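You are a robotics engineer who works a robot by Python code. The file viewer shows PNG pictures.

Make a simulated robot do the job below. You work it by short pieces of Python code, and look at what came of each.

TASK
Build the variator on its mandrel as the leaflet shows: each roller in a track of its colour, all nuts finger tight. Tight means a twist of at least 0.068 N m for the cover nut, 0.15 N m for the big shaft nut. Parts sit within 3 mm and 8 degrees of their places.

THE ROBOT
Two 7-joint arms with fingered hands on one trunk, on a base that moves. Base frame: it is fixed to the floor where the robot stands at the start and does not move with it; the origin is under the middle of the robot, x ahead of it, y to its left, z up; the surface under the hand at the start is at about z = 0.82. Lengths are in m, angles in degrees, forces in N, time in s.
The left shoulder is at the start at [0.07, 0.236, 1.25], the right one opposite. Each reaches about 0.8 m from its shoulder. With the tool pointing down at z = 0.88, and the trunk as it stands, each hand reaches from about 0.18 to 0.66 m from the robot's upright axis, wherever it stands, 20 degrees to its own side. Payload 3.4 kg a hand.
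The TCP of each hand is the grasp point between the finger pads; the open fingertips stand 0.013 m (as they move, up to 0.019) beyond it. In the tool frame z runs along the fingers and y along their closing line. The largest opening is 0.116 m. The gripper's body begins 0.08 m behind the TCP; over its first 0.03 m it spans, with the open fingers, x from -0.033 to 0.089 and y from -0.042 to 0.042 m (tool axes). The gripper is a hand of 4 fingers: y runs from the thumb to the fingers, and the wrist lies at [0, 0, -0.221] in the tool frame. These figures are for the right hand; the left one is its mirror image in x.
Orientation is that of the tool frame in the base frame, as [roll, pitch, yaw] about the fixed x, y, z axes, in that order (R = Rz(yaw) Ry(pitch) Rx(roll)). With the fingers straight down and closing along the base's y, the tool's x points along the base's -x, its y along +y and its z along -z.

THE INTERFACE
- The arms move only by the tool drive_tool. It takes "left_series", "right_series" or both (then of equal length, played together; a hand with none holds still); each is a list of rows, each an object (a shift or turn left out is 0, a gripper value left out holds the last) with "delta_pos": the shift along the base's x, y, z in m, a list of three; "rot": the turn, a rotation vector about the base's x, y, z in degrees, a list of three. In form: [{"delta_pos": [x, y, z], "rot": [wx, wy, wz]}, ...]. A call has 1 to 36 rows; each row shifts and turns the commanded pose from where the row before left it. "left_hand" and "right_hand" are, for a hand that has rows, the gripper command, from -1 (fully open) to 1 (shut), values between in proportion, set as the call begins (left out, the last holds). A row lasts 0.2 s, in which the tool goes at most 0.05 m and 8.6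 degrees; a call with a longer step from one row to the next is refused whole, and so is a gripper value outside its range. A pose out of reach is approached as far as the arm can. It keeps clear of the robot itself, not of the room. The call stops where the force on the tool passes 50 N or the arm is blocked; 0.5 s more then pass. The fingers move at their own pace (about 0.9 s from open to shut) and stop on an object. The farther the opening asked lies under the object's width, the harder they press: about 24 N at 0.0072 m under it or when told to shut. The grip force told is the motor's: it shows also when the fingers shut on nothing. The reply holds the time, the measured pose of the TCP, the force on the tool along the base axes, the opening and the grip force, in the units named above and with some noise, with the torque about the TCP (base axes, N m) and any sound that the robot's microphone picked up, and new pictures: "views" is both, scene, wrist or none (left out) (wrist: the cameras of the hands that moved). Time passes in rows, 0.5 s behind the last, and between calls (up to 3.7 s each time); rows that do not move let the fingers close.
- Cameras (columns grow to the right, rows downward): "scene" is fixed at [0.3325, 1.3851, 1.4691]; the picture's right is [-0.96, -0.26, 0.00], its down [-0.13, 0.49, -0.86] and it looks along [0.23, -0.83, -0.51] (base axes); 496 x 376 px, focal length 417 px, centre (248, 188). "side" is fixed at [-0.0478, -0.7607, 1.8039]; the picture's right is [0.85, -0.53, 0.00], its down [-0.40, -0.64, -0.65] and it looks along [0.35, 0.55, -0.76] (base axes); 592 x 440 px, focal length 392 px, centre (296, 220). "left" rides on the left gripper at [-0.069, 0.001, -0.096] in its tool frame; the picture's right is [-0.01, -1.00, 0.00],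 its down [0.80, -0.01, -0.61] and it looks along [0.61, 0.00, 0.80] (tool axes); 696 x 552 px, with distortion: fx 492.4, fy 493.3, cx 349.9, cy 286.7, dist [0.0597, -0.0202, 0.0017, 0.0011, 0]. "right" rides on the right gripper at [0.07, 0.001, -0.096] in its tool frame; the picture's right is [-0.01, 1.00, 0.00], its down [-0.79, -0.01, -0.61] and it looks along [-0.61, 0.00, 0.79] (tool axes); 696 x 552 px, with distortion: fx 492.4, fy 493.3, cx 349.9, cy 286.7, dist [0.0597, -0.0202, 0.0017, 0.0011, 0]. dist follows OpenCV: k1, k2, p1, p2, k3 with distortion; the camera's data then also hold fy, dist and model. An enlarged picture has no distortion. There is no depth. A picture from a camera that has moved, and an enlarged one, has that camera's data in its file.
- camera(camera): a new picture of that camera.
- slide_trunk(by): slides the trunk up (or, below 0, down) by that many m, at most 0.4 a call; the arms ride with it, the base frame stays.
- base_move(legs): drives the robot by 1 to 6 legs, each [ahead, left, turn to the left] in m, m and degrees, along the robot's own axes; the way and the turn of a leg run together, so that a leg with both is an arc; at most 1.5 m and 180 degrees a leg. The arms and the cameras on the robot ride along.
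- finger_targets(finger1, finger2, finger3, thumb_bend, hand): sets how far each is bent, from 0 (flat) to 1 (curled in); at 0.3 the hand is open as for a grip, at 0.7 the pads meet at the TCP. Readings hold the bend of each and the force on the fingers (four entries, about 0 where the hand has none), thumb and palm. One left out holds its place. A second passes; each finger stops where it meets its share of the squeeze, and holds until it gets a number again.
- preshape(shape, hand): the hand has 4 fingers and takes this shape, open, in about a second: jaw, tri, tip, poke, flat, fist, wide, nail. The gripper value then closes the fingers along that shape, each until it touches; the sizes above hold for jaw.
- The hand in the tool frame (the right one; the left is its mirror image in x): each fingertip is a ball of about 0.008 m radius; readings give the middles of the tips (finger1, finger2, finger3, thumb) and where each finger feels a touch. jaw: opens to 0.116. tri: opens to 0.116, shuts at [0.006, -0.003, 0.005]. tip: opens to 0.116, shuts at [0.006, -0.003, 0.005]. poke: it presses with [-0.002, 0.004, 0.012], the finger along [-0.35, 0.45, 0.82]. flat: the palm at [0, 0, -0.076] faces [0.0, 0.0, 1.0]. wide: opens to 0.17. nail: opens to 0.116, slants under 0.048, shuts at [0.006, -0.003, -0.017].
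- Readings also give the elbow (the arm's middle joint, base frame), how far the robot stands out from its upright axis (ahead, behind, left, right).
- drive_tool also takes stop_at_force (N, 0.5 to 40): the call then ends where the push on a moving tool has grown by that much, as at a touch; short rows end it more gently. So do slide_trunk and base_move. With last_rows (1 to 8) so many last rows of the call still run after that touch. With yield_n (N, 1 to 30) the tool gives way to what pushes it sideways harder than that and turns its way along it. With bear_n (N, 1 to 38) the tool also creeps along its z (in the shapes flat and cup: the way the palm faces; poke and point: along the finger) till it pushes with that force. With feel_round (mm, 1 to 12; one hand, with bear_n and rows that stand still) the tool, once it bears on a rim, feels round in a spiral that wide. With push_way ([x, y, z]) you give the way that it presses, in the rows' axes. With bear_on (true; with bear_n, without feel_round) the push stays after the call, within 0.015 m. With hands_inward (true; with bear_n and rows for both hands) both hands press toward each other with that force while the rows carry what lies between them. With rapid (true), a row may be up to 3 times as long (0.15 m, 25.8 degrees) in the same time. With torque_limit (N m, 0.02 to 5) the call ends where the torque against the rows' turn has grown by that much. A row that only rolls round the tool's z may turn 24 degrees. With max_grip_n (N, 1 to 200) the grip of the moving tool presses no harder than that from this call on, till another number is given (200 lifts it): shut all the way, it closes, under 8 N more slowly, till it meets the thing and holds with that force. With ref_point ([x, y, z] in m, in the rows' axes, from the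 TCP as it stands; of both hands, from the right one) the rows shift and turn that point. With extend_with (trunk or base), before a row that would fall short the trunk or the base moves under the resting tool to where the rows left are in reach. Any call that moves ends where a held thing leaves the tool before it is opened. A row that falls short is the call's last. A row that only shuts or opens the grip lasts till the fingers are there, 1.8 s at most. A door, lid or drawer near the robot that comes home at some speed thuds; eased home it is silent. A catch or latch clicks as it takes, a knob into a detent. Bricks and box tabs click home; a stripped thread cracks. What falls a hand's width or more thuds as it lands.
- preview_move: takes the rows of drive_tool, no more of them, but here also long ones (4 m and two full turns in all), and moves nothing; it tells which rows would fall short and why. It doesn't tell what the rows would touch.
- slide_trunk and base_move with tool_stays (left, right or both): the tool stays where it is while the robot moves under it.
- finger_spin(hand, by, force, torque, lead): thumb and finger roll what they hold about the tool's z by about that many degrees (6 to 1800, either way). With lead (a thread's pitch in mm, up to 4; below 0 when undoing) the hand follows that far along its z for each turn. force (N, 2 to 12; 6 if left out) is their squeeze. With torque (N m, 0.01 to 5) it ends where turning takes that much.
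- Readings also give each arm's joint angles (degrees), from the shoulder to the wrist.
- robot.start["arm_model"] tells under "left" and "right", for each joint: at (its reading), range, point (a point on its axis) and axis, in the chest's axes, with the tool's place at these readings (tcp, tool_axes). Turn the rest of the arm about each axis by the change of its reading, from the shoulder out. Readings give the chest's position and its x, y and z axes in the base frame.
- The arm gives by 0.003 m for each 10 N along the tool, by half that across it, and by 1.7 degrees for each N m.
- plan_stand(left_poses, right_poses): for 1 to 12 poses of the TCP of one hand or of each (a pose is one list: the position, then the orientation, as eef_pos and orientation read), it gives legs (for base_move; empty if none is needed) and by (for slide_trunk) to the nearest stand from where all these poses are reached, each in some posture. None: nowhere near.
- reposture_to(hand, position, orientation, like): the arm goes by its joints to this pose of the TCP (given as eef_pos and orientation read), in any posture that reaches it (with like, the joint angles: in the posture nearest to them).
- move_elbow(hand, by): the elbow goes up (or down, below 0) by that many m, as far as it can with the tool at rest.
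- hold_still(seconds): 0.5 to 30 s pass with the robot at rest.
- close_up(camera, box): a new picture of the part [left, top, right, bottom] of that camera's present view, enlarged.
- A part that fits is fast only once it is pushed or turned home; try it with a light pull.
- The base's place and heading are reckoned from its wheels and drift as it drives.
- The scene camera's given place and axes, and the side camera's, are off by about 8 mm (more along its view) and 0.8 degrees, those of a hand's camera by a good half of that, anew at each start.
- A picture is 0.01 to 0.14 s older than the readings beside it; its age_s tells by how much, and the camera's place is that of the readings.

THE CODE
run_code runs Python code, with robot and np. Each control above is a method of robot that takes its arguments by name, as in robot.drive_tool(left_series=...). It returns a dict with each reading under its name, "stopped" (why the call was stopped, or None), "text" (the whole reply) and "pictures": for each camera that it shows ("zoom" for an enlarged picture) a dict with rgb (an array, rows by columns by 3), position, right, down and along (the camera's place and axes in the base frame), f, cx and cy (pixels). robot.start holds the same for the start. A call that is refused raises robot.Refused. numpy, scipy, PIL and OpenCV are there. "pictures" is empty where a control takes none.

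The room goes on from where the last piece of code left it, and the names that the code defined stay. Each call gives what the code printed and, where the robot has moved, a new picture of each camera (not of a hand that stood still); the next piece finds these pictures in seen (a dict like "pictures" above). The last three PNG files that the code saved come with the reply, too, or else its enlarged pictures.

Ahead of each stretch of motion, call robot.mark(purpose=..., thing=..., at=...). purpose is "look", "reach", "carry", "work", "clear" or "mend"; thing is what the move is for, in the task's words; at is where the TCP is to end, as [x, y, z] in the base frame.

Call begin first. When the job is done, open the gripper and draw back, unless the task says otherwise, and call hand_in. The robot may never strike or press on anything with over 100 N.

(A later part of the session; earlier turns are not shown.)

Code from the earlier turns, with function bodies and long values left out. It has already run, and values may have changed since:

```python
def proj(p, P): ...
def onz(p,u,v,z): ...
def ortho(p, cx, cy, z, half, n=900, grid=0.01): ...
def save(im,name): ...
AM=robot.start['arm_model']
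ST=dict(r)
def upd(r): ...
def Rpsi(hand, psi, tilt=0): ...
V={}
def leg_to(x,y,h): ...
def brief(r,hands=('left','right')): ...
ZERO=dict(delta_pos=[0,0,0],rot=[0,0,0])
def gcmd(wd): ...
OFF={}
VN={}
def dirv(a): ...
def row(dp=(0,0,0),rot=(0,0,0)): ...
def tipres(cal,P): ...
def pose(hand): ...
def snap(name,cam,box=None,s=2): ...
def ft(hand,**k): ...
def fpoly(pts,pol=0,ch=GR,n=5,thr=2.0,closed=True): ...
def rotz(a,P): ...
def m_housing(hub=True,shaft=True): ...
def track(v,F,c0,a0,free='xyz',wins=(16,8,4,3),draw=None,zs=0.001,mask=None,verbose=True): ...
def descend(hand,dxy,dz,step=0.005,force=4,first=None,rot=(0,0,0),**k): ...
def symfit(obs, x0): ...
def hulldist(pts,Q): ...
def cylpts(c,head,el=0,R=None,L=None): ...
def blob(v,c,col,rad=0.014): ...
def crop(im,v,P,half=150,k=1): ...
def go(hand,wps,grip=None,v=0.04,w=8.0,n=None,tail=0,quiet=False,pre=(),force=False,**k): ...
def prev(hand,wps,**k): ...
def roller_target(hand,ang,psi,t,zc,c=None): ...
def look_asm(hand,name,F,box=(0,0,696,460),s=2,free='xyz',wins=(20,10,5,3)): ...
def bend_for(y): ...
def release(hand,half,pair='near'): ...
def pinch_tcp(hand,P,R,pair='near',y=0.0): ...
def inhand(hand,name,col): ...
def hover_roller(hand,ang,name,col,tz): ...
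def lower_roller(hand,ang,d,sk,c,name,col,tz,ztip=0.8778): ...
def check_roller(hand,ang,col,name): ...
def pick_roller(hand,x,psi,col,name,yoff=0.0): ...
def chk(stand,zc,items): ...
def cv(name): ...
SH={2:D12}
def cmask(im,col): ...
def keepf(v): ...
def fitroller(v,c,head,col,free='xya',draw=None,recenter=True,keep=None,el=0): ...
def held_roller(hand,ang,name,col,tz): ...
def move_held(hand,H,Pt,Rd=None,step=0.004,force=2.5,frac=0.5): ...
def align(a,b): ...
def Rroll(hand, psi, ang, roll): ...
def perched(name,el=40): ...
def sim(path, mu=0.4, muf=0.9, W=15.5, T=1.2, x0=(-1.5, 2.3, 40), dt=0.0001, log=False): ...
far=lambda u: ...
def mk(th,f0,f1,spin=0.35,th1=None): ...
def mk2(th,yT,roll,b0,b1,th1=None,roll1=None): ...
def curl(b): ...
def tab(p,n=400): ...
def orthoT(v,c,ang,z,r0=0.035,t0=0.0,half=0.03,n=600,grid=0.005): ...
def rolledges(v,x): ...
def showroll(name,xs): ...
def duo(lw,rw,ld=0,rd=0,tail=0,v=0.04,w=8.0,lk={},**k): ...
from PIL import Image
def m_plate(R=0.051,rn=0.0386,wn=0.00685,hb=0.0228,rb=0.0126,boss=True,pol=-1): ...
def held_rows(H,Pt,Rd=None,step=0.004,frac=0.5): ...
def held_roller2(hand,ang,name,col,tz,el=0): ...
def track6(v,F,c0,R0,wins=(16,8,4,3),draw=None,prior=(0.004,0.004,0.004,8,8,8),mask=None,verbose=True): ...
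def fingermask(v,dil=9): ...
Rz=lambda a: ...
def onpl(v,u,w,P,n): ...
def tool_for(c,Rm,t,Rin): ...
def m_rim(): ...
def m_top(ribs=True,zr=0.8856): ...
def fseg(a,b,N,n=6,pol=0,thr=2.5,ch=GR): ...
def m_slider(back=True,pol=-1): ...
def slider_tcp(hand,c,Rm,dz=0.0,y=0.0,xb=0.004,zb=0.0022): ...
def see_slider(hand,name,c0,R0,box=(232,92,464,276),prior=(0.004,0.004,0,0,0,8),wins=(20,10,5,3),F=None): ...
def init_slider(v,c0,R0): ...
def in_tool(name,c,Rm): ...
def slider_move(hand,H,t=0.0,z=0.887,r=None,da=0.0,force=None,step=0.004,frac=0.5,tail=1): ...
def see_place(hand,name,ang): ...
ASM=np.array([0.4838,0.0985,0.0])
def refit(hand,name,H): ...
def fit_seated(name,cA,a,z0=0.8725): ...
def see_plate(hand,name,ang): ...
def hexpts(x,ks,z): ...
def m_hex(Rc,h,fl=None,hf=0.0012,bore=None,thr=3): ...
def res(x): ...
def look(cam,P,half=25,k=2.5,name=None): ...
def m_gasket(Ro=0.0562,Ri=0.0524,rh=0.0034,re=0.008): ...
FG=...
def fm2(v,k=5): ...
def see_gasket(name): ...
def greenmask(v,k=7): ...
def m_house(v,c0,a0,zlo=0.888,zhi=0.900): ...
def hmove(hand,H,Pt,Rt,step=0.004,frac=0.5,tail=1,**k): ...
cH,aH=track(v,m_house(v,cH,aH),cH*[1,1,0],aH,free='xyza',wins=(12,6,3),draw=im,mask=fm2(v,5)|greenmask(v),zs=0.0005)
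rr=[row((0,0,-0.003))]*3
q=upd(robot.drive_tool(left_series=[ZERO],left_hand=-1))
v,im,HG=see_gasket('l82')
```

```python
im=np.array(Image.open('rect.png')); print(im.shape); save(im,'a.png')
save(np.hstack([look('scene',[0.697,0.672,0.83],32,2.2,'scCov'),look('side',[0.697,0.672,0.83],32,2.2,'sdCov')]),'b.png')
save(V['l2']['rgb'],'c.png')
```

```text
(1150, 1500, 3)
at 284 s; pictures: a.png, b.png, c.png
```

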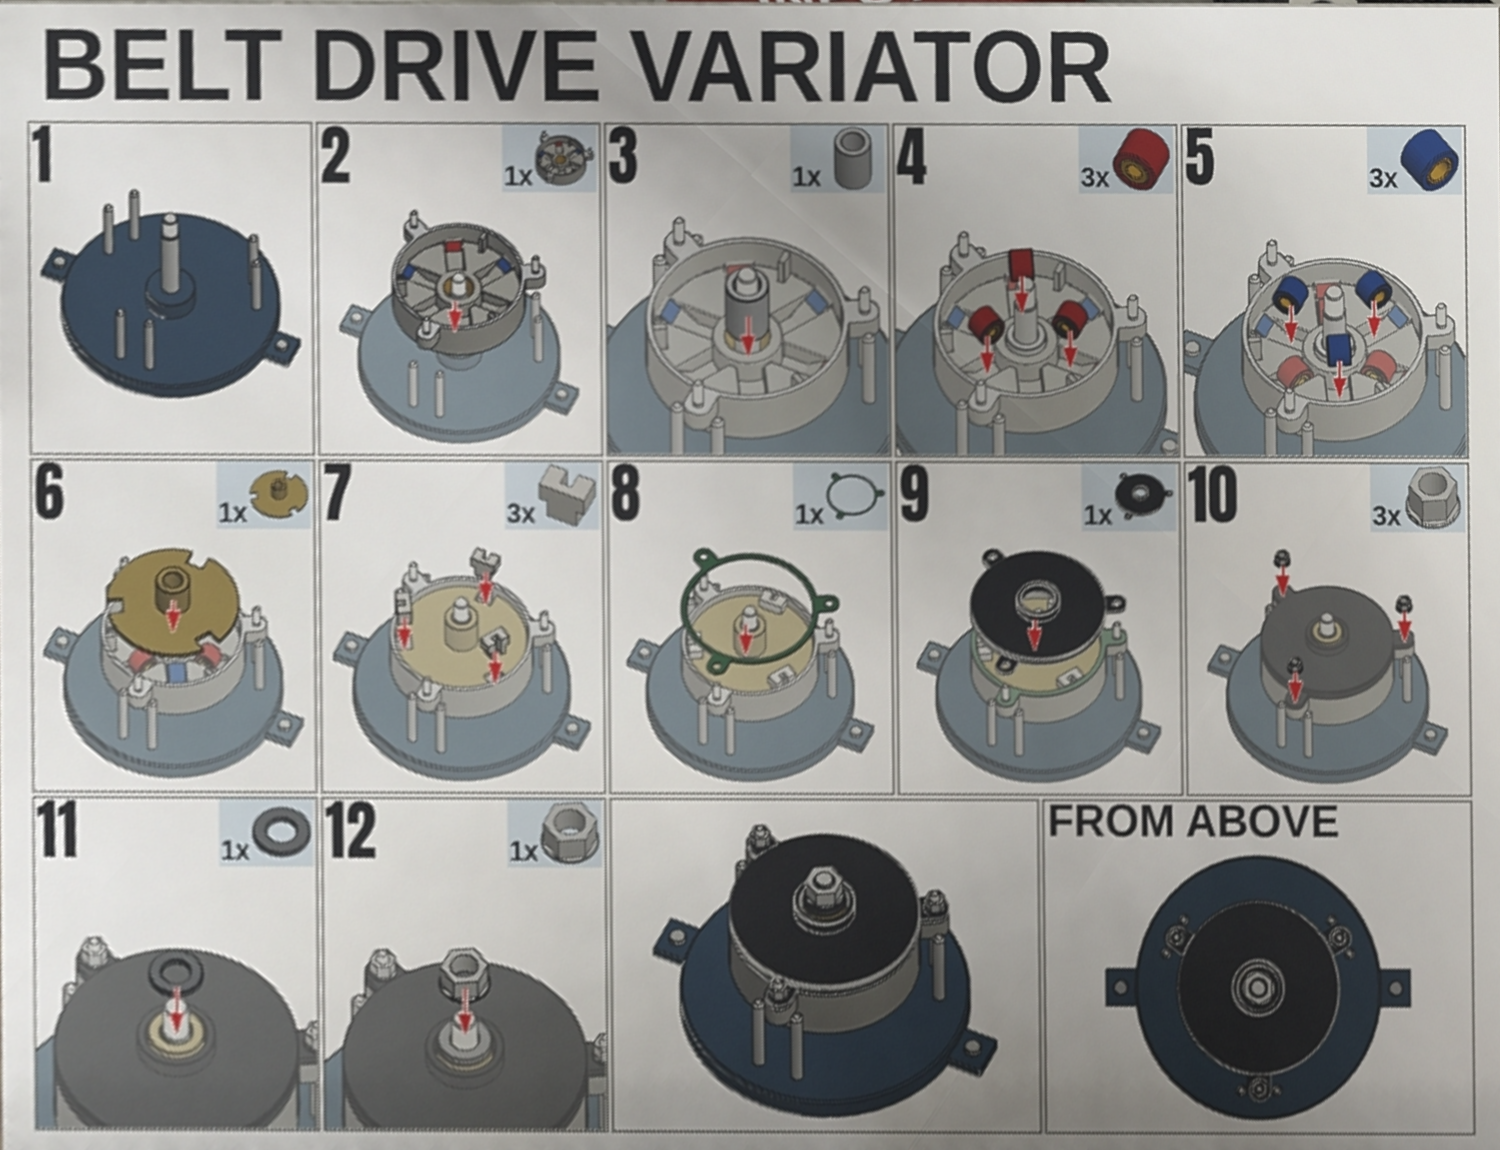

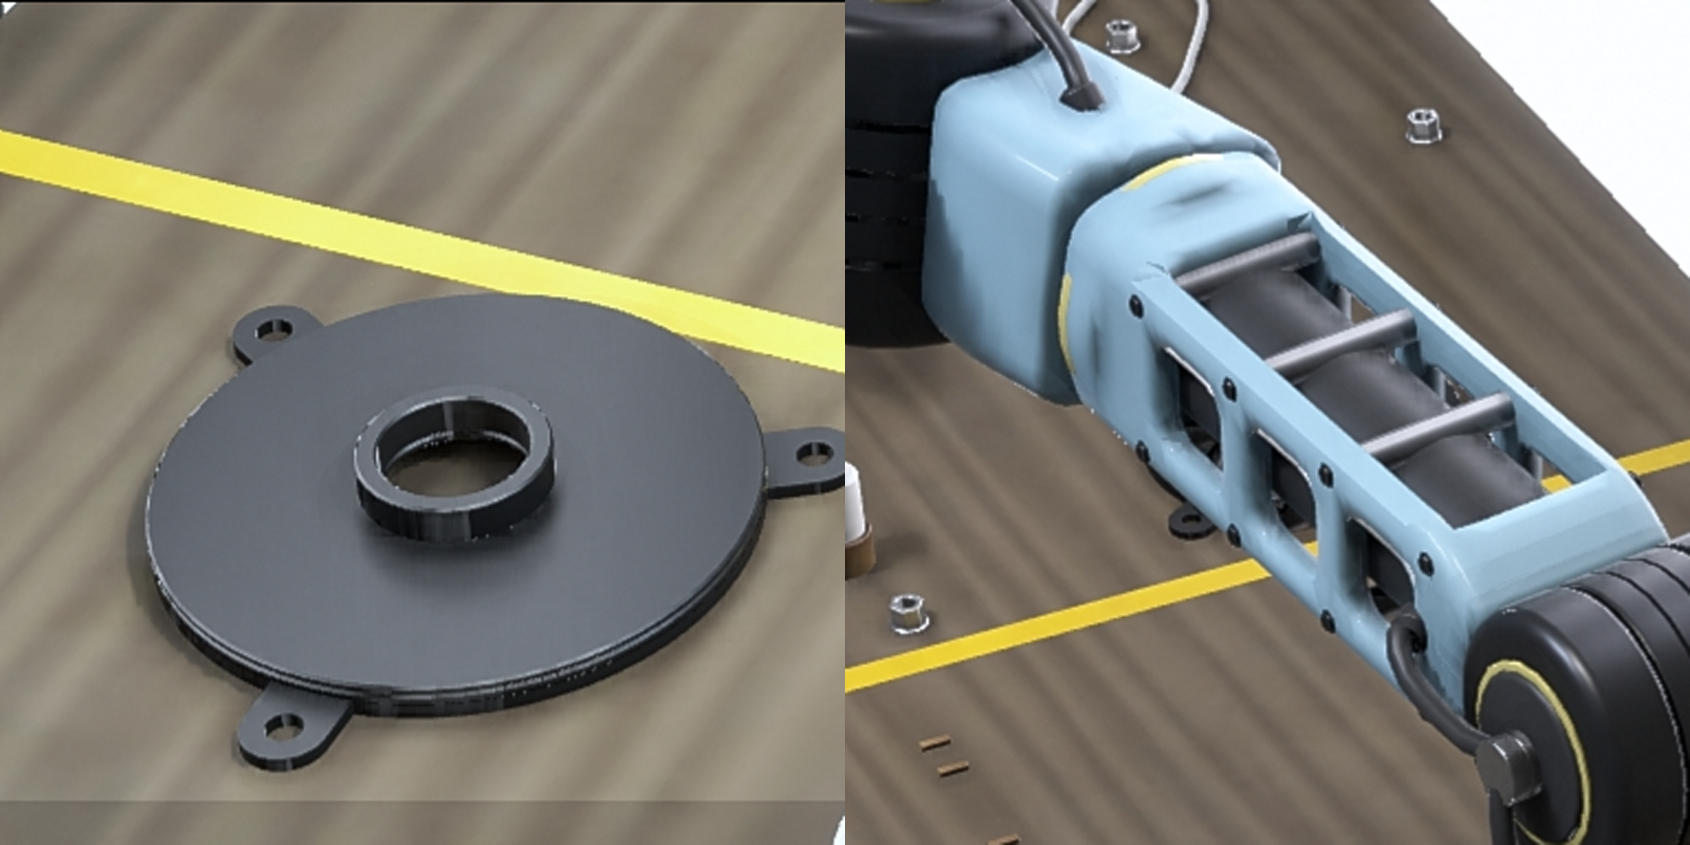

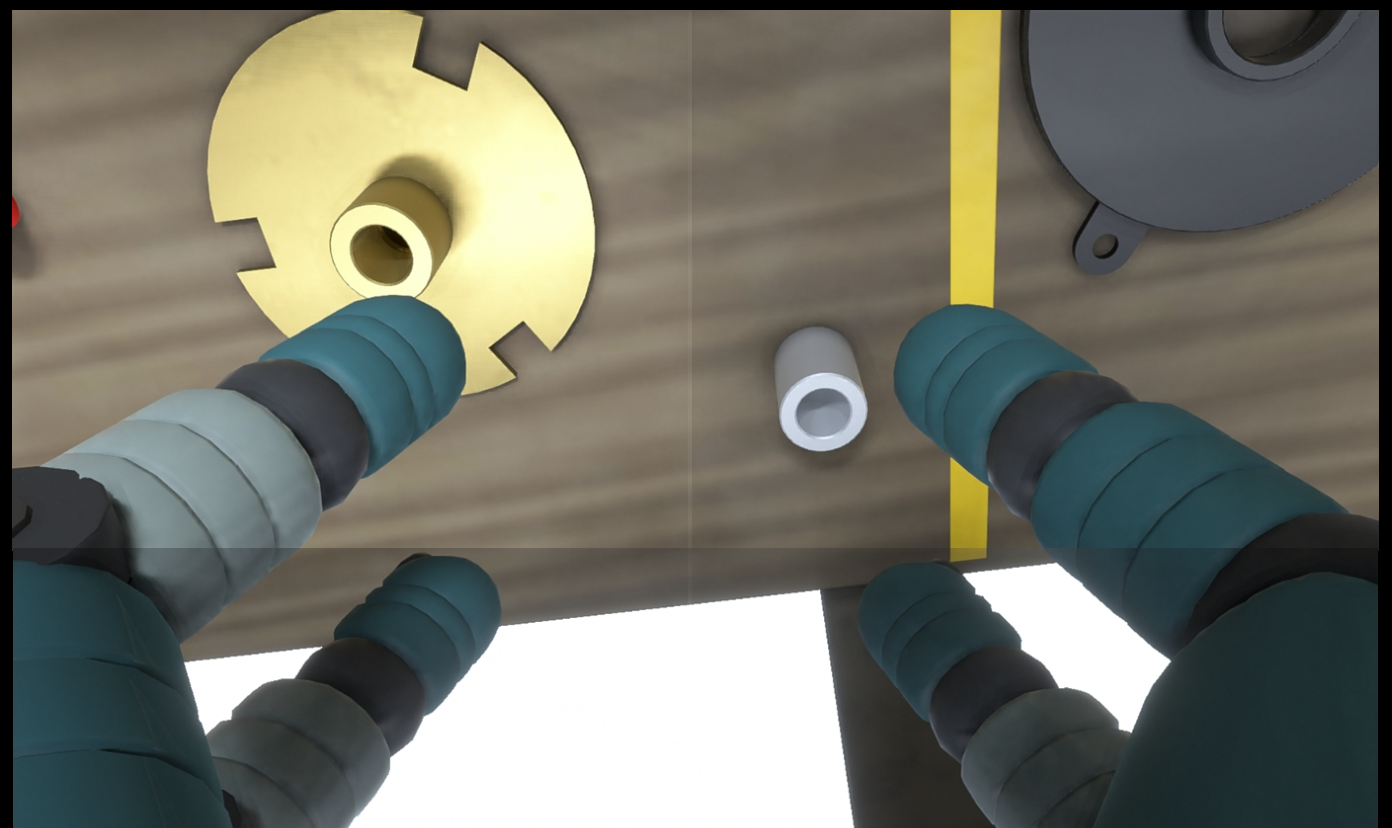

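```python
print(SH,OFF,VN.keys(),AM['left']['range'])
snap('scL','scene',[40,220,300,376],s=6); v=cv('scL'); save(ortho(v,0.66,0.80,0.824,0.24,n=1200,grid=0.02),'a.png')
```

```text
{2: array([ 0.002, -0.002,  0.   ])} {0: array([ 0.0011,  0.004 , -0.0001])} dict_keys(['l1', 'l2', 'r0', 'r1', 'r2', 'r3', 'r4', 'r5', 'r6', 'r8', 'r9z', 'l5', 'l7', 'l8']) [[-66.0, 170.0], [-23.0, 147.0], [-147.0, 147.0], [2.0, 144.0], [-164.0, 164.0], [-115.0, 115.0], [-172.0, 172.0]]
at 284 s; pictures: a.png
```

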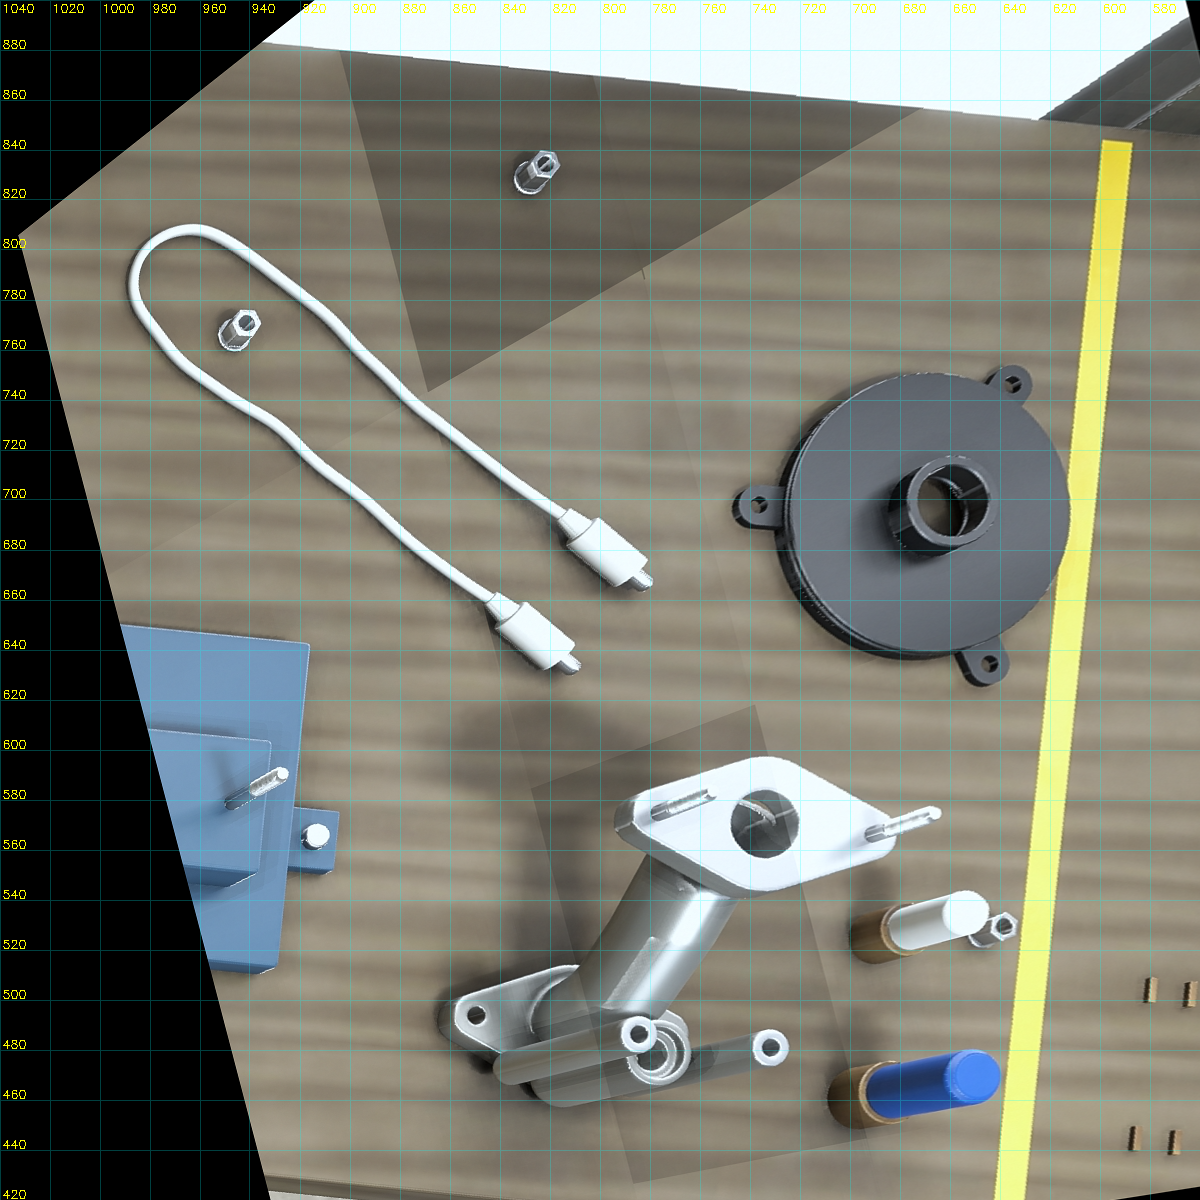

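```python
def nt(hand,P,psi,z): 
    R=Rpsi(hand,psi); return list(pinch_tcp(hand,[P[0],P[1],0],R)[:2])+[z]
N1=np.array([0.526,0.646]); N2=np.array([0.828,0.828]); N3=np.array([0.767,0.946]); CV=np.array([0.694,0.672]); WS=np.array([0.427,0.298])
SD_=lambda k:ASM[:2]+0.065*dirv(53.6+120*k)[:2]
items=[('cover','left',[CV[0],CV[1],0.84],295),('covasm','left',[0.484,0.099,0.90],264),('nut1','left',nt('left',N1,270,0.812),270),('nut2','left',nt('left',N2,0,0.812),0),('nut3','left',nt('left',N3,315,0.812),315),
 ('stud0','left',nt('left',SD_(0),150,0.88),150),('stud1','left',nt('left',SD_(1),180,0.88),180),('stud2','left',nt('left',SD_(2),114,0.88),114),('washer','left',nt('left',WS,270,0.82),270),('bignut','right',nt('right',ASM,113,0.90),113)]
for st,zc in [((0.19,0.41,-28),1.18),((0.19,0.41,-28),1.30),((0.20,0.38,-20),1.18),((0.17,0.42,-35),1.18)]: chk(st,zc,items)
```

```text
(0.19, 0.41, -28) 1.18
  cover     l e0.0 [ 22. 104. -54. 114. -90.  56.  68.] margin 30 j4
  covasm    l e0.0 [ 87. -10. -98.  71. -91.  82. 104.] margin 13 j2
  nut1      l e18.1 [ -22.  125.  -38.  141. -118.   25.   89.] margin 3 j4
  nut2      l e0.0 [ 53.  72. -70.  40. -85.  72.  83.] margin 38 j4
  nut3      l e0.0 [ 38.  83. -69.  38. -68.  67.  23.] margin 36 j4
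  stud0     l e0.0 [  88.    3. -102.   89.  -92.   78.   -6.] margin 26 j2
  stud1     l e0.0 [ 83. -16. -99.  78. -95.  82.  33.] margin 7 j2
  stud2     l e2.8 [  78.  -20.  -90.   50. -101.   85.  -57.] margin 3 j2
  washer    l e0.0 [  71.   18. -103.  120. -115.   83.  133.] margin 24 j4
  bignut    r e0.0 [  90.   44. -101.  119.  -95.   80.   24.] margin 25 j4
(0.19, 0.41, -28) 1.3
  cover     l e0.0 [  15.   86.  -57.   99. -103.   49.   70.] margin 45 j4
  covasm    l e0.0 [  67.  -14.  -98.   59. -108.   77.   98.] margin 9 j2
  nut1      l e0.0 [   0.   89.  -65.  126. -142.   44.   88.] margin 18 j4
  nut2      l e17.9 [ 45.  52. -63.  11. -84.  59.  69.] margin 9 j4
  nut3      l e19.1 [ 35.  62. -84.  11. -49.  56.  10.] margin 9 j4
  stud0     l e0.0 [  68.    1. -102.   76. -109.   74.  -11.] margin 24 j2
  stud1     l e0.0 [  60.  -18.  -99.   64. -116.   79.   25.] margin 5 j2
  stud2     l e16.6 [  61.  -20.  -90.   43. -116.   74.  -62.] margin 3 j2
  washer    l e0.0 [  53.   17. -105.  103. -132.   76.  124.] margin 32 j5
  bignut    r e0.0 [  69.   40. -100.  109. -113.   74.   22.] margin 35 j4
(0.2, 0.38, -20) 1.18
  cover     l e0.0 [ 17.  93. -40. 110. -95.  67.  64.] margin 34 j4
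  covasm    l e0.0 [ 85. -16. -97.  72. -92.  83. 102.] margin 7 j2
  nut1      l e8.0 [  -9.  114.  -41.  141. -116.   40.   75.] margin 3 j4
  nut2      l e0.0 [ 63.  53. -63.  17. -99.  76.  71.] margin 15 j4
  nut3      l e0.5 [ 57.  62. -60.  12. -94.  75.  11.] margin 10 j4
  stud0     l e0.0 [  87.   -2. -101.   89.  -92.   79.   -8.] margin 21 j2
  stud1     l e0.0 [  76.  -20.  -95.   80. -103.   88.   31.] margin 3 j2
  stud2     l e14.3 [  76.  -20.  -90.   60. -104.   85.  -56.] margin 3 j2
  washer    l e0.0 [  72.   14. -105.  120. -115.   83.  130.] margin 24 j4
  bignut    r e0.0 [  91.   53. -104.  130.  -97.   80.   35.] margin 14 j4
(0.17, 0.42, -35) 1.18
  cover     l e0.0 [ 29. 111. -66. 113. -85.  51.  65.] margin 31 j4
  covasm    l e0.0 [  89.   -1. -100.   76.  -88.   80.  106.] margin 22 j2
  nut1      l e16.0 [ -13.  125.  -53.  141. -122.   22.   91.] margin 3 j4
  nut2      l e0.0 [ 47.  77. -69.  35. -77.  71.  79.] margin 33 j4
  nut3      l e0.0 [ 21.  85. -62.  31. -55.  66.  16.] margin 29 j4
  stud0     l e0.0 [  88.   13. -102.   92.  -92.   78.   -5.] margin 36 j2
  stud1     l e0.0 [  86.   -7. -100.   82.  -93.   80.   35.] margin 16 j2
  stud2     l e0.0 [ 83. -11. -97.  55. -92.  82. -55.] margin 12 j2
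  washer    l e0.0 [  70.   27. -101.  122. -115.   83.  134.] margin 22 j4
  bignut    r e0.0 [  92.   31. -102.  106.  -92.   79.   17.] margin 36 j6
at 284 s; pictures: none, as the robot has not moved
```

```python
itM=[('cover','left',[CV[0],CV[1],0.835],295),('coverhi','left',[CV[0],CV[1],0.95],295),('covasm','left',[0.484,0.099,0.90],264),('nut1','left',nt('left',N1,270,0.812),270)]+[('stud2_%d'%p,'left',nt('left',SD_(2),p,0.88),p) for p in (114,204,264,294)]
for st in [(0.11,0.25,-20),(0.11,0.26,-24)]: chk(st,1.18,itM)
print(leg_to(0.11,0.255,-22))
```

```text
(0.11, 0.25, -20) 1.18
  cover     l e0.0 [ 44.  81. -60.  69. -91.  74.  31.] margin 41 j6
  coverhi   l e0.0 [ 48.  86. -47.  75. -93.  91.  33.] margin 24 j6
  covasm    l e0.0 [  90.   15. -101.   99.  -91.   79.   98.] margin 36 j6
  nut1      l e0.0 [ 24. 111. -69. 116. -88.  44.  28.] margin 28 j4
  stud2_114 l e0.0 [  88.    6. -101.   84.  -91.   78.  -58.] margin 29 j2
  stud2_204 l e0.0 [  87.    1. -100.   79.  -91.   79.   32.] margin 24 j2
  stud2_264 l e0.0 [ 85.  -1. -99.  72. -91.  80.  88.] margin 22 j2
  stud2_294 l e0.0 [ 86.  -1. -99.  71. -91.  80. 116.] margin 22 j2
(0.11, 0.26, -24) 1.18
  cover     l e0.0 [ 29.  88. -51.  74. -85.  69.  33.] margin 46 j6
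  coverhi   l e0.0 [ 10. 103. -26.  79. -74.  77.  33.] margin 38 j6
  covasm    l e0.0 [ 88.  19. -99. 101. -93.  81. 100.] margin 34 j6
  nut1      l e0.0 [ 38. 115. -84. 118. -91.  44.  29.] margin 26 j4
  stud2_114 l e0.0 [  88.   10. -102.   87.  -91.   78.  -55.] margin 33 j2
  stud2_204 l e0.0 [  87.    5. -101.   81.  -91.   78.   34.] margin 28 j2
  stud2_264 l e0.0 [  86.    3. -100.   75.  -91.   79.   91.] margin 26 j2
  stud2_294 l e0.0 [  86.    3. -100.   73.  -91.   79.  119.] margin 26 j2
[-0.0338, 0.2013, -11.6]
at 284 s; pictures: none, as the robot has not moved
```

```python
robot.mark(purpose='clear',thing='green gasket',at=[0.483,0.10,0.96])
pl,_=pose('left'); r=go('left',[(pl+[0,0,0.03],None),(pl+[0.003,0.003,0.07],None)],v=0.03)
snap('l83','left',[100,0,600,400],s=2)
robot.mark(purpose='reach',thing='black cover',at=[0.515,0.22,0.96])
r=upd(robot.base_move(legs=[leg_to(0.11,0.255,-22)])); brief(r); print(r['robot x, y, heading'])
STAND=3; SH[3]=SH[2].copy()
snap('l84','left',[0,0,696,552],s=2); save(V['l84']['rgb'],'a.png'); save(V['l83']['rgb'],'b.png')
```

```text
left [0.4863, 0.1028, 0.9636] [179.4, -0.4, -96.8] psi -96.8 F [0.4, 0.1, -0.2] M [0.0, 0.01, 0.02] w 0.1161 gf 0.0 q [86.2, 44.8, -84.0, 120.9, -90.0, 93.9, 79.5]
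  > right_touch: [[0.0194, 0.0102, -0.0176], -, -, [0.0187, -0.0095, -0.0178]]
  > left joints allow a turn about the tool's z of: [250.0, -90.0]
left [0.5126, 0.2239, 0.9639] [179.5, -0.4, -108.5] psi -108.5 F [-0.5, -1.2, 1.0] M [-0.03, 0.01, 0.02] w 0.1161 gf 0.2 q [86.2, 44.8, -84.0, 120.9, -90.0, 93.9, 79.5]
right [0.3414, -0.2849, 0.9041] [-179.7, -0.5, -78.6] psi 101.4 F [-0.4, -0.2, 0.4] M [0.01, 0.0, -0.01] w 0.0073 gf 5.9 q [80.2, 84.4, -88.2, 106.8, -93.6, 82.3, -10.7]
  > right_touch: [[0.0184, 0.0104, -0.0174], -, -, [0.0189, -0.0087, -0.0179]]
[0.108, 0.2598, -21.8]
at 287 s; pictures: scene, right, left, side, a.png, b.png
```

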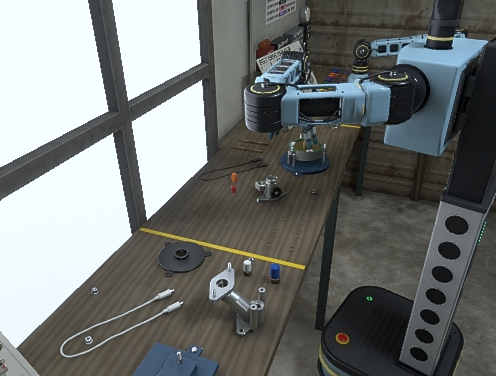

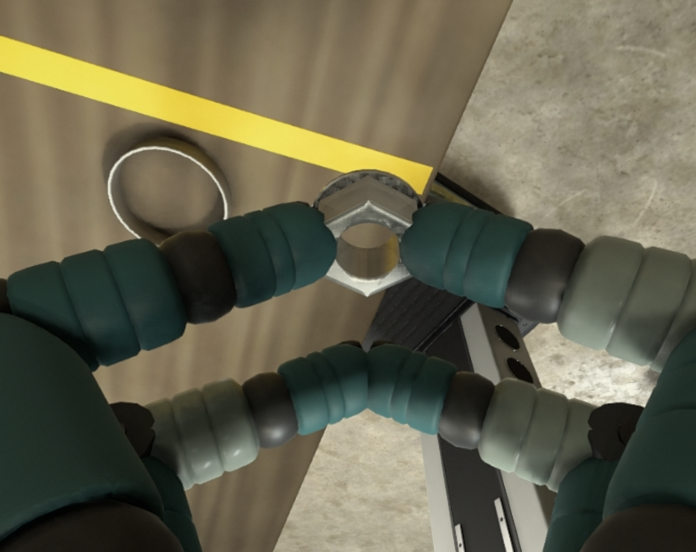

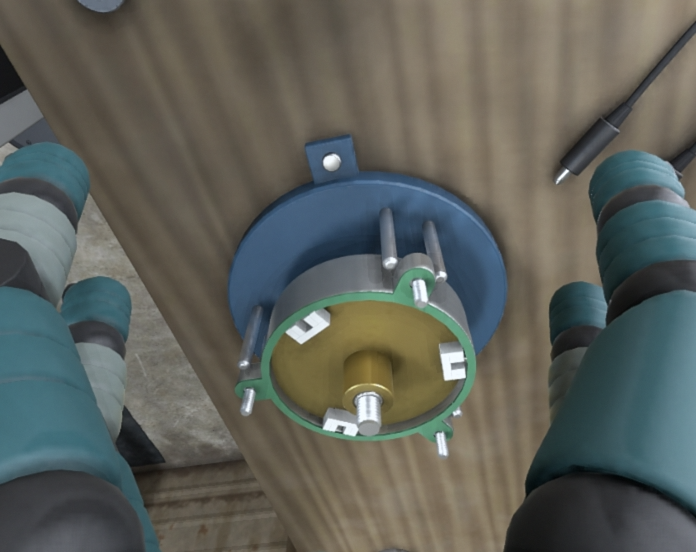

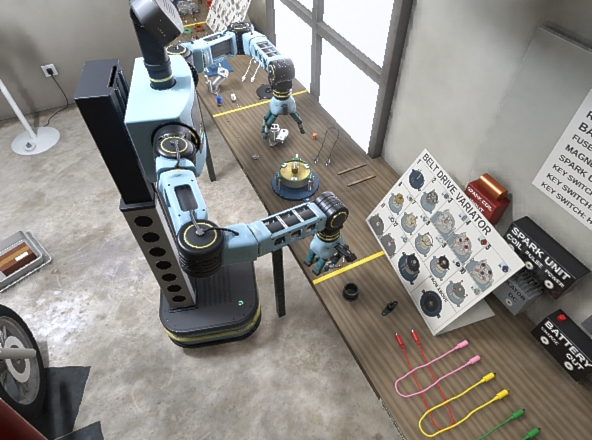

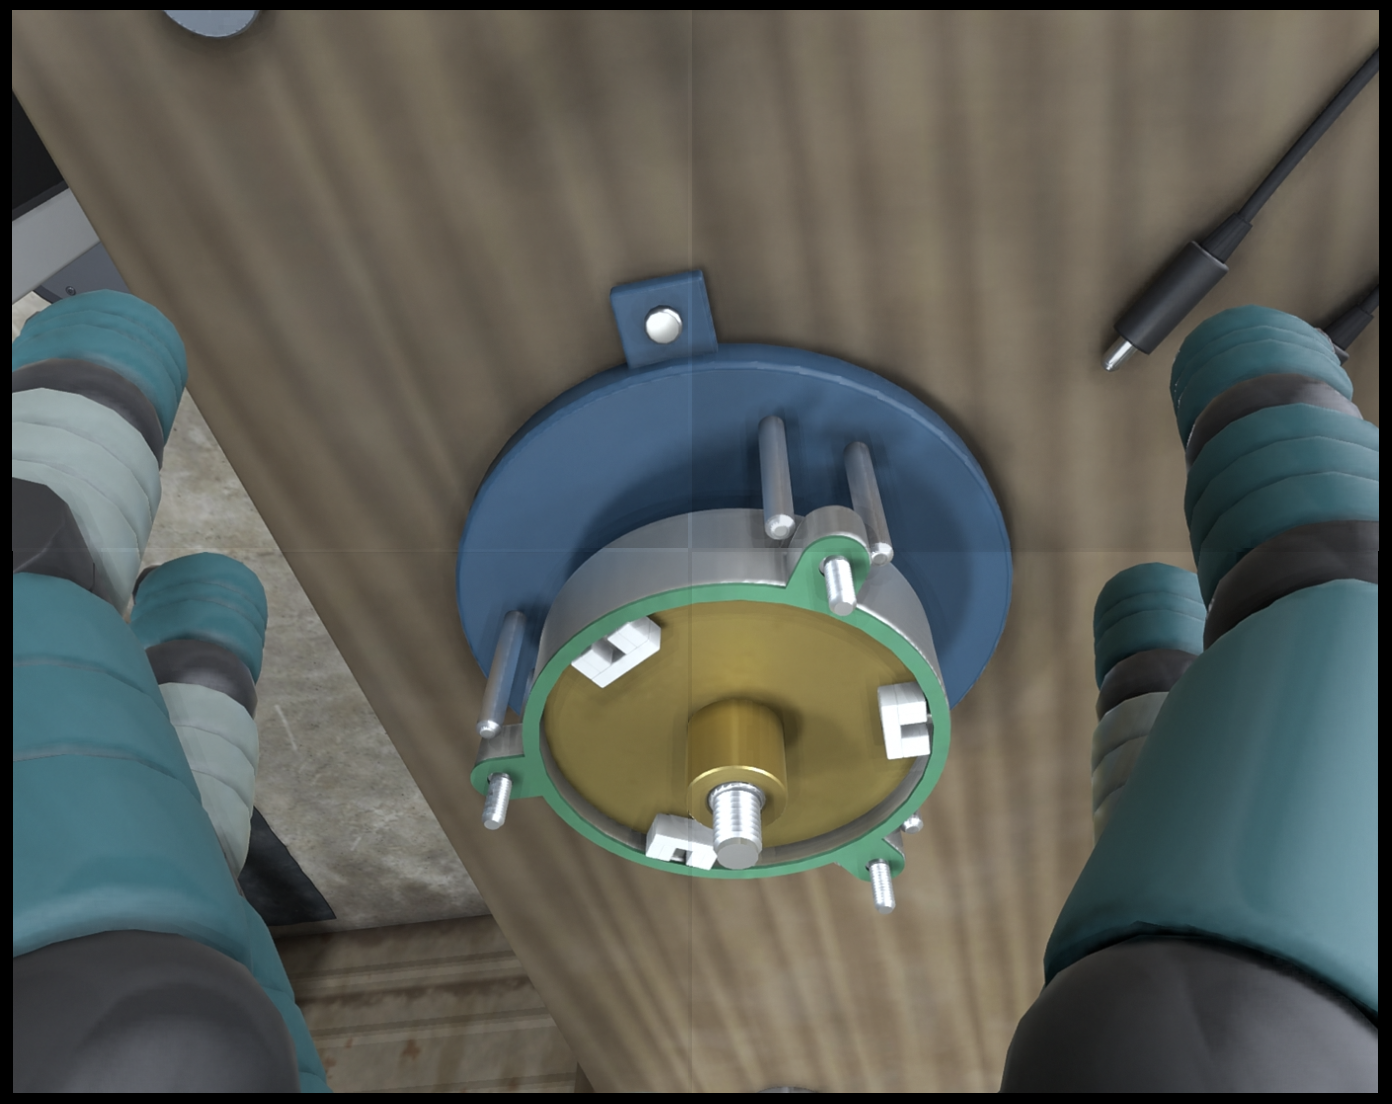

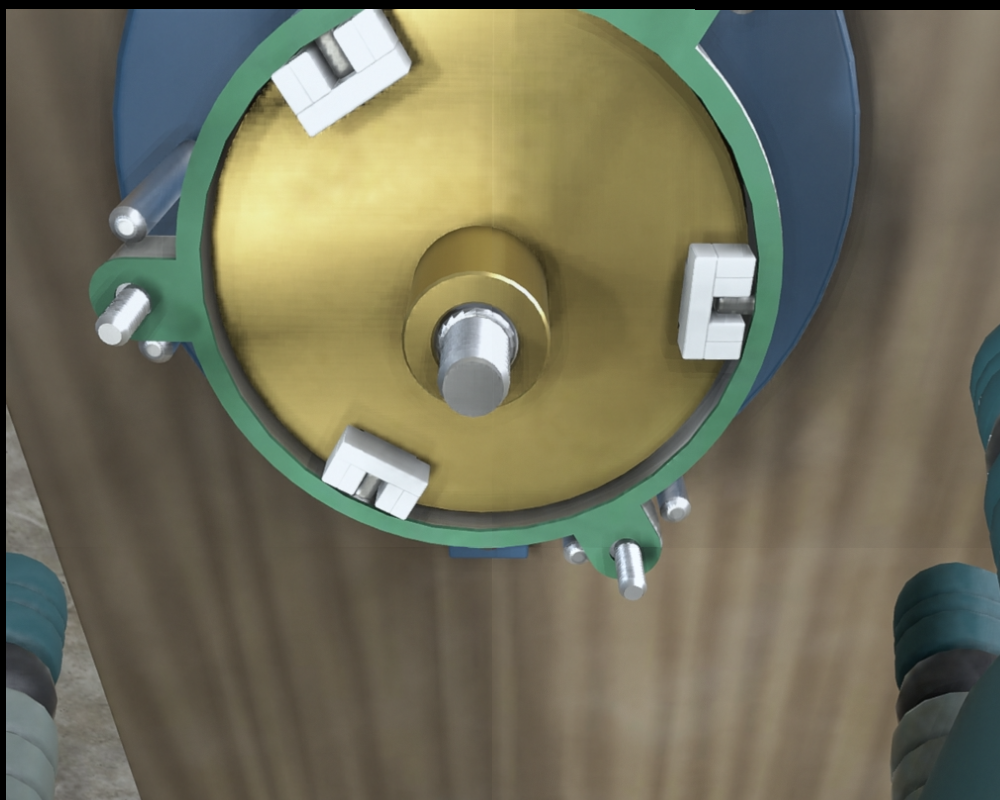

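```python
snap('r76','right',[250,130,482,314],s=3); save(np.hstack([V['r75']['rgb'],V['r76']['rgb']]),'a.png')
print(ST['right_fingertips'],ST['right_finger forces'],ST['right_bend'],ST['right_touch'])
p,R=pose('right'); Pn=p+R.apply([0.019,0,-0.013])
save(np.hstack([look('scene',Pn,18,3),look('side',Pn,18,3)]),'b.png')
```

```text
[[0.0182, 0.0131, -0.0171], [-0.0186, 0.0054, -0.0192], [-0.0186, -0.0042, -0.0194], [0.0195, -0.0143, -0.0188]] [4.2, 0.0, 0.0, 0.1, 4.1, 0.1] [0.72, 0.77, 0.77, 0.48] [[0.0184, 0.0104, -0.0174], None, None, [0.0189, -0.0087, -0.0179]]
at 287 s; pictures: a.png, b.png
```

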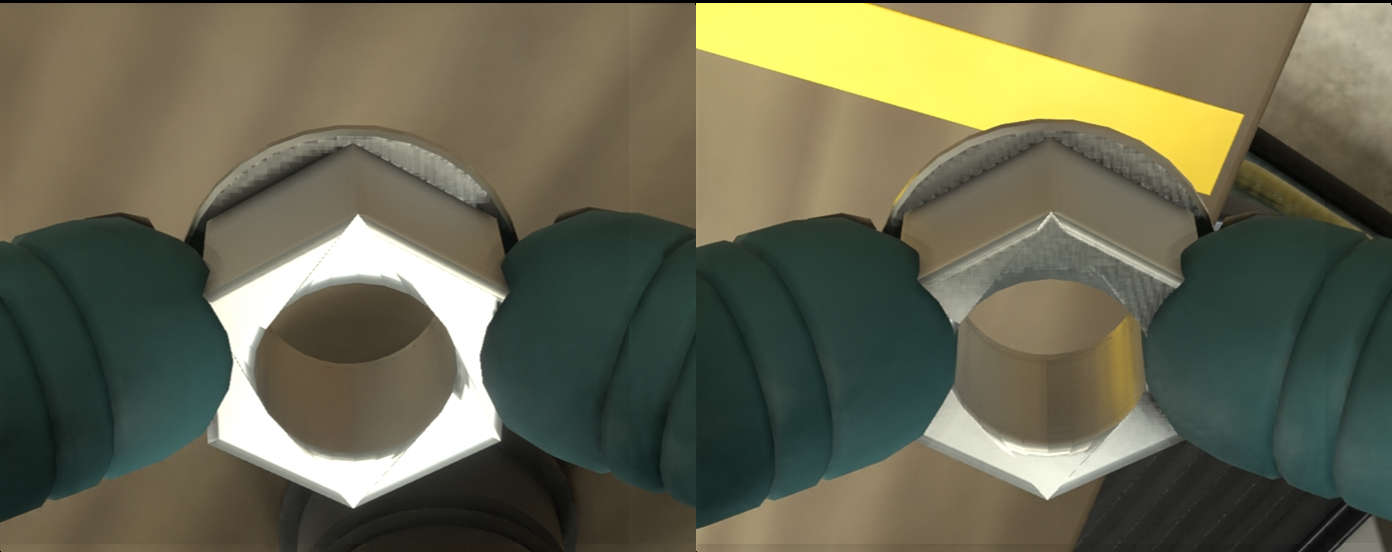

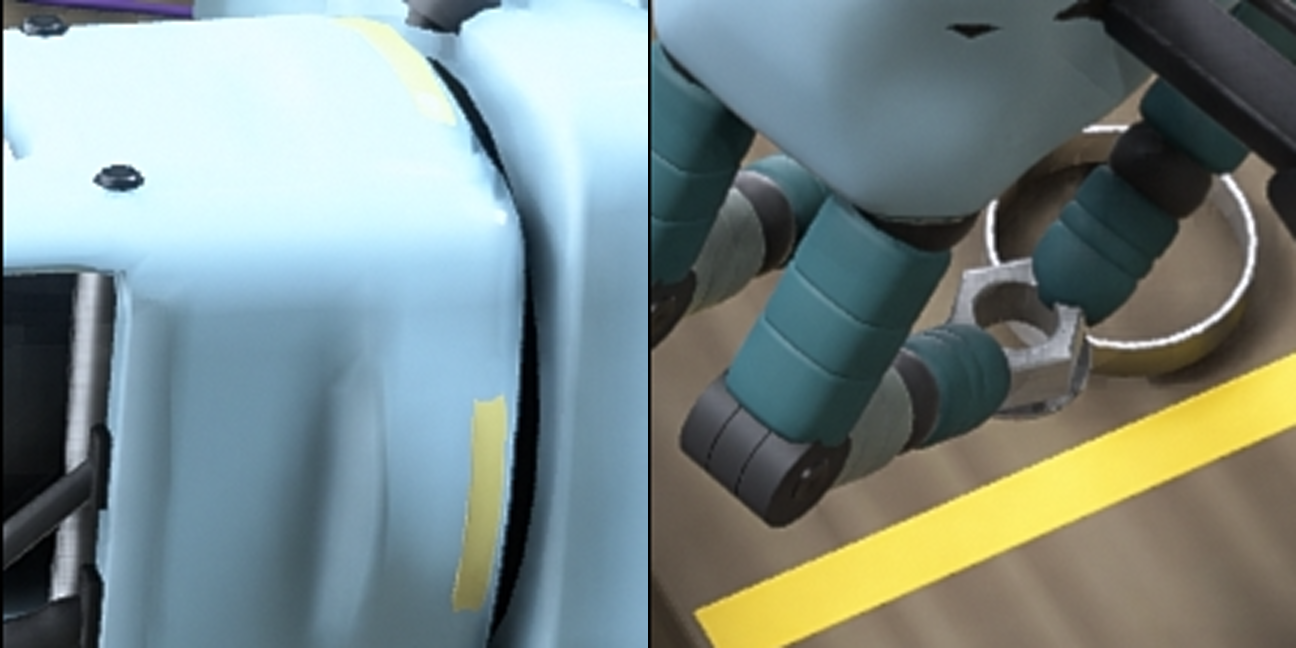

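```python
v=cv('l84'); im=v['rgb'].copy(); cg,ag=track(v,FG,ASM+[0,0,0.8863],173.3,free='xya',wins=(30,14,6,3),draw=im,mask=fm2(v,5))
D23=(cg-[0.4838,0.0988,0.8863])*[1,1,0]; print(D23); SH[3]=SH[2]+D23; ASM2=ASM.copy(); ASM=ASM+D23
snap('sdR','side',[290,225,390,320],s=6); save(ortho(cv('sdR'),0.40,-0.22,0.8205,0.15,n=750,grid=0.02),'a.png')
w=cv('scL'); print(onz(w,*proj(w,np.array([[0.5,0.5,0.82]]))[0],0.82))
```

```text
track [  0.4847   0.0998   0.8863 172.9687] inl 141/189 med 0.83
[0.0009 0.001  0.    ]
[0.5  0.5  0.82]
at 287 s; pictures: a.png
```

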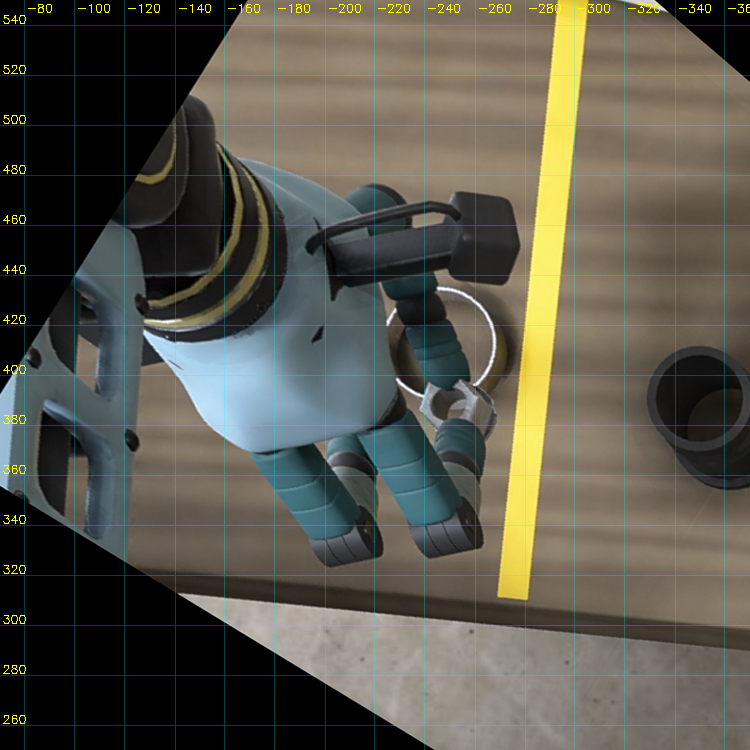

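```python
robot.mark(purpose='mend',thing='big flange nut',at=[0.371,-0.151,0.813])
pr,Rr0=pose('right'); CV3=np.array([0.6936,0.673,0])
r=duo([([0.60,0.46,0.975],Rpsi('left',275)),(CV3+[0,-0.01,0.94],Rpsi('left',295.5)),(CV3+[0,0,0.885],None)],[([0.365,-0.175,0.885],None),([0.371,-0.151,0.85],None),([0.371,-0.151,0.817],None)],tail=1)
print(r['right_fingertips'],r['right_finger forces'])
if not r['stopped']:
    r=descend('right',(0,0),-0.008,step=0.002,force=2.0)
    r=upd(robot.drive_tool(right_series=[ZERO],right_hand=gcmd(0.034))); brief(r,('right',))
snap('r77','right',[250,110,482,294],s=3); save(V['r77']['rgb'],'a.png'); snap('l85','left',[0,0,696,460],s=2); save(V['l85']['rgb'],'b.png')
```

```text
left [0.6918, 0.6722, 0.8855] [179.8, 0.0, -64.4] psi -64.4 F [-0.5, 0.4, 0.2] M [0.01, -0.03, 0.0] w 0.1161 gf 0.0 q [69.6, 89.9, -81.5, 77.7, -87.5, 78.5, 35.1]
right [0.3698, -0.1514, 0.8166] [-179.7, -0.5, -78.6] psi 101.4 F [0.3, 0.5, -0.1] M [0.01, -0.02, 0.0] w 0.0071 gf 6.0 q [69.0, 70.3, -92.2, 116.7, -107.2, 73.6, 15.7]
  > right_touch: [[0.0185, 0.0103, -0.0187], -, -, [0.0187, -0.0086, -0.018]]
  > left joints allow a turn about the tool's z of: [200.0, -130.0]
  > right joints allow a turn about the tool's z of: [150.0, -190.0]
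[[0.0182, 0.0131, -0.0171], [-0.0186, 0.0054, -0.0192], [-0.0186, -0.0042, -0.0194], [0.0188, -0.0132, -0.0173]] [5.4, 0.0, 0.0, 0.0, 5.4, 0.1]
STOPPED: stopped in row 4 (right hand): the force on the tool changed by as much as was asked; the commanded pose now lies on the row's line, as far along as the tool got
right [0.371, -0.1547, 0.8115] [-179.7, -0.5, -78.6] psi 101.4 F [-0.3, -0.4, -0.2] M [-0.01, 0.0, 0.02] w 0.0076 gf 6.7 q [68.4, 69.9, -92.4, 116.0, -107.7, 73.0, 15.6]
  > right_touch: [[0.0184, 0.0092, -0.0194], -, -, [0.0189, -0.01, -0.0179]]
  > right joints allow a turn about the tool's z of: [160.0, -190.0]
  > stopped in row 4 (right hand): the force on the tool changed by as much as was asked; the commanded pose now lies on the row's line, as far along as the tool got
[5.4, 0.1, 0.0, 0.0, 5.4, 0.1]
right [0.3703, -0.1546, 0.8128] [-179.7, -0.5, -78.6] psi 101.4 F [0.5, -0.2, 0.9] M [0.01, 0.02, 0.0] w 0.0338 gf 0.0 q [68.4, 69.9, -92.3, 116.1, -107.6, 73.0, 15.6]
  > right_touch: [-, [-0.0219, 0.0227, -0.0081], -, [0.0134, -0.0234, -0.0082]]
  > right joints allow a turn about the tool's z of: [160.0, -190.0]
at 295 s; pictures: scene, right, left, side, a.png, b.png
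```

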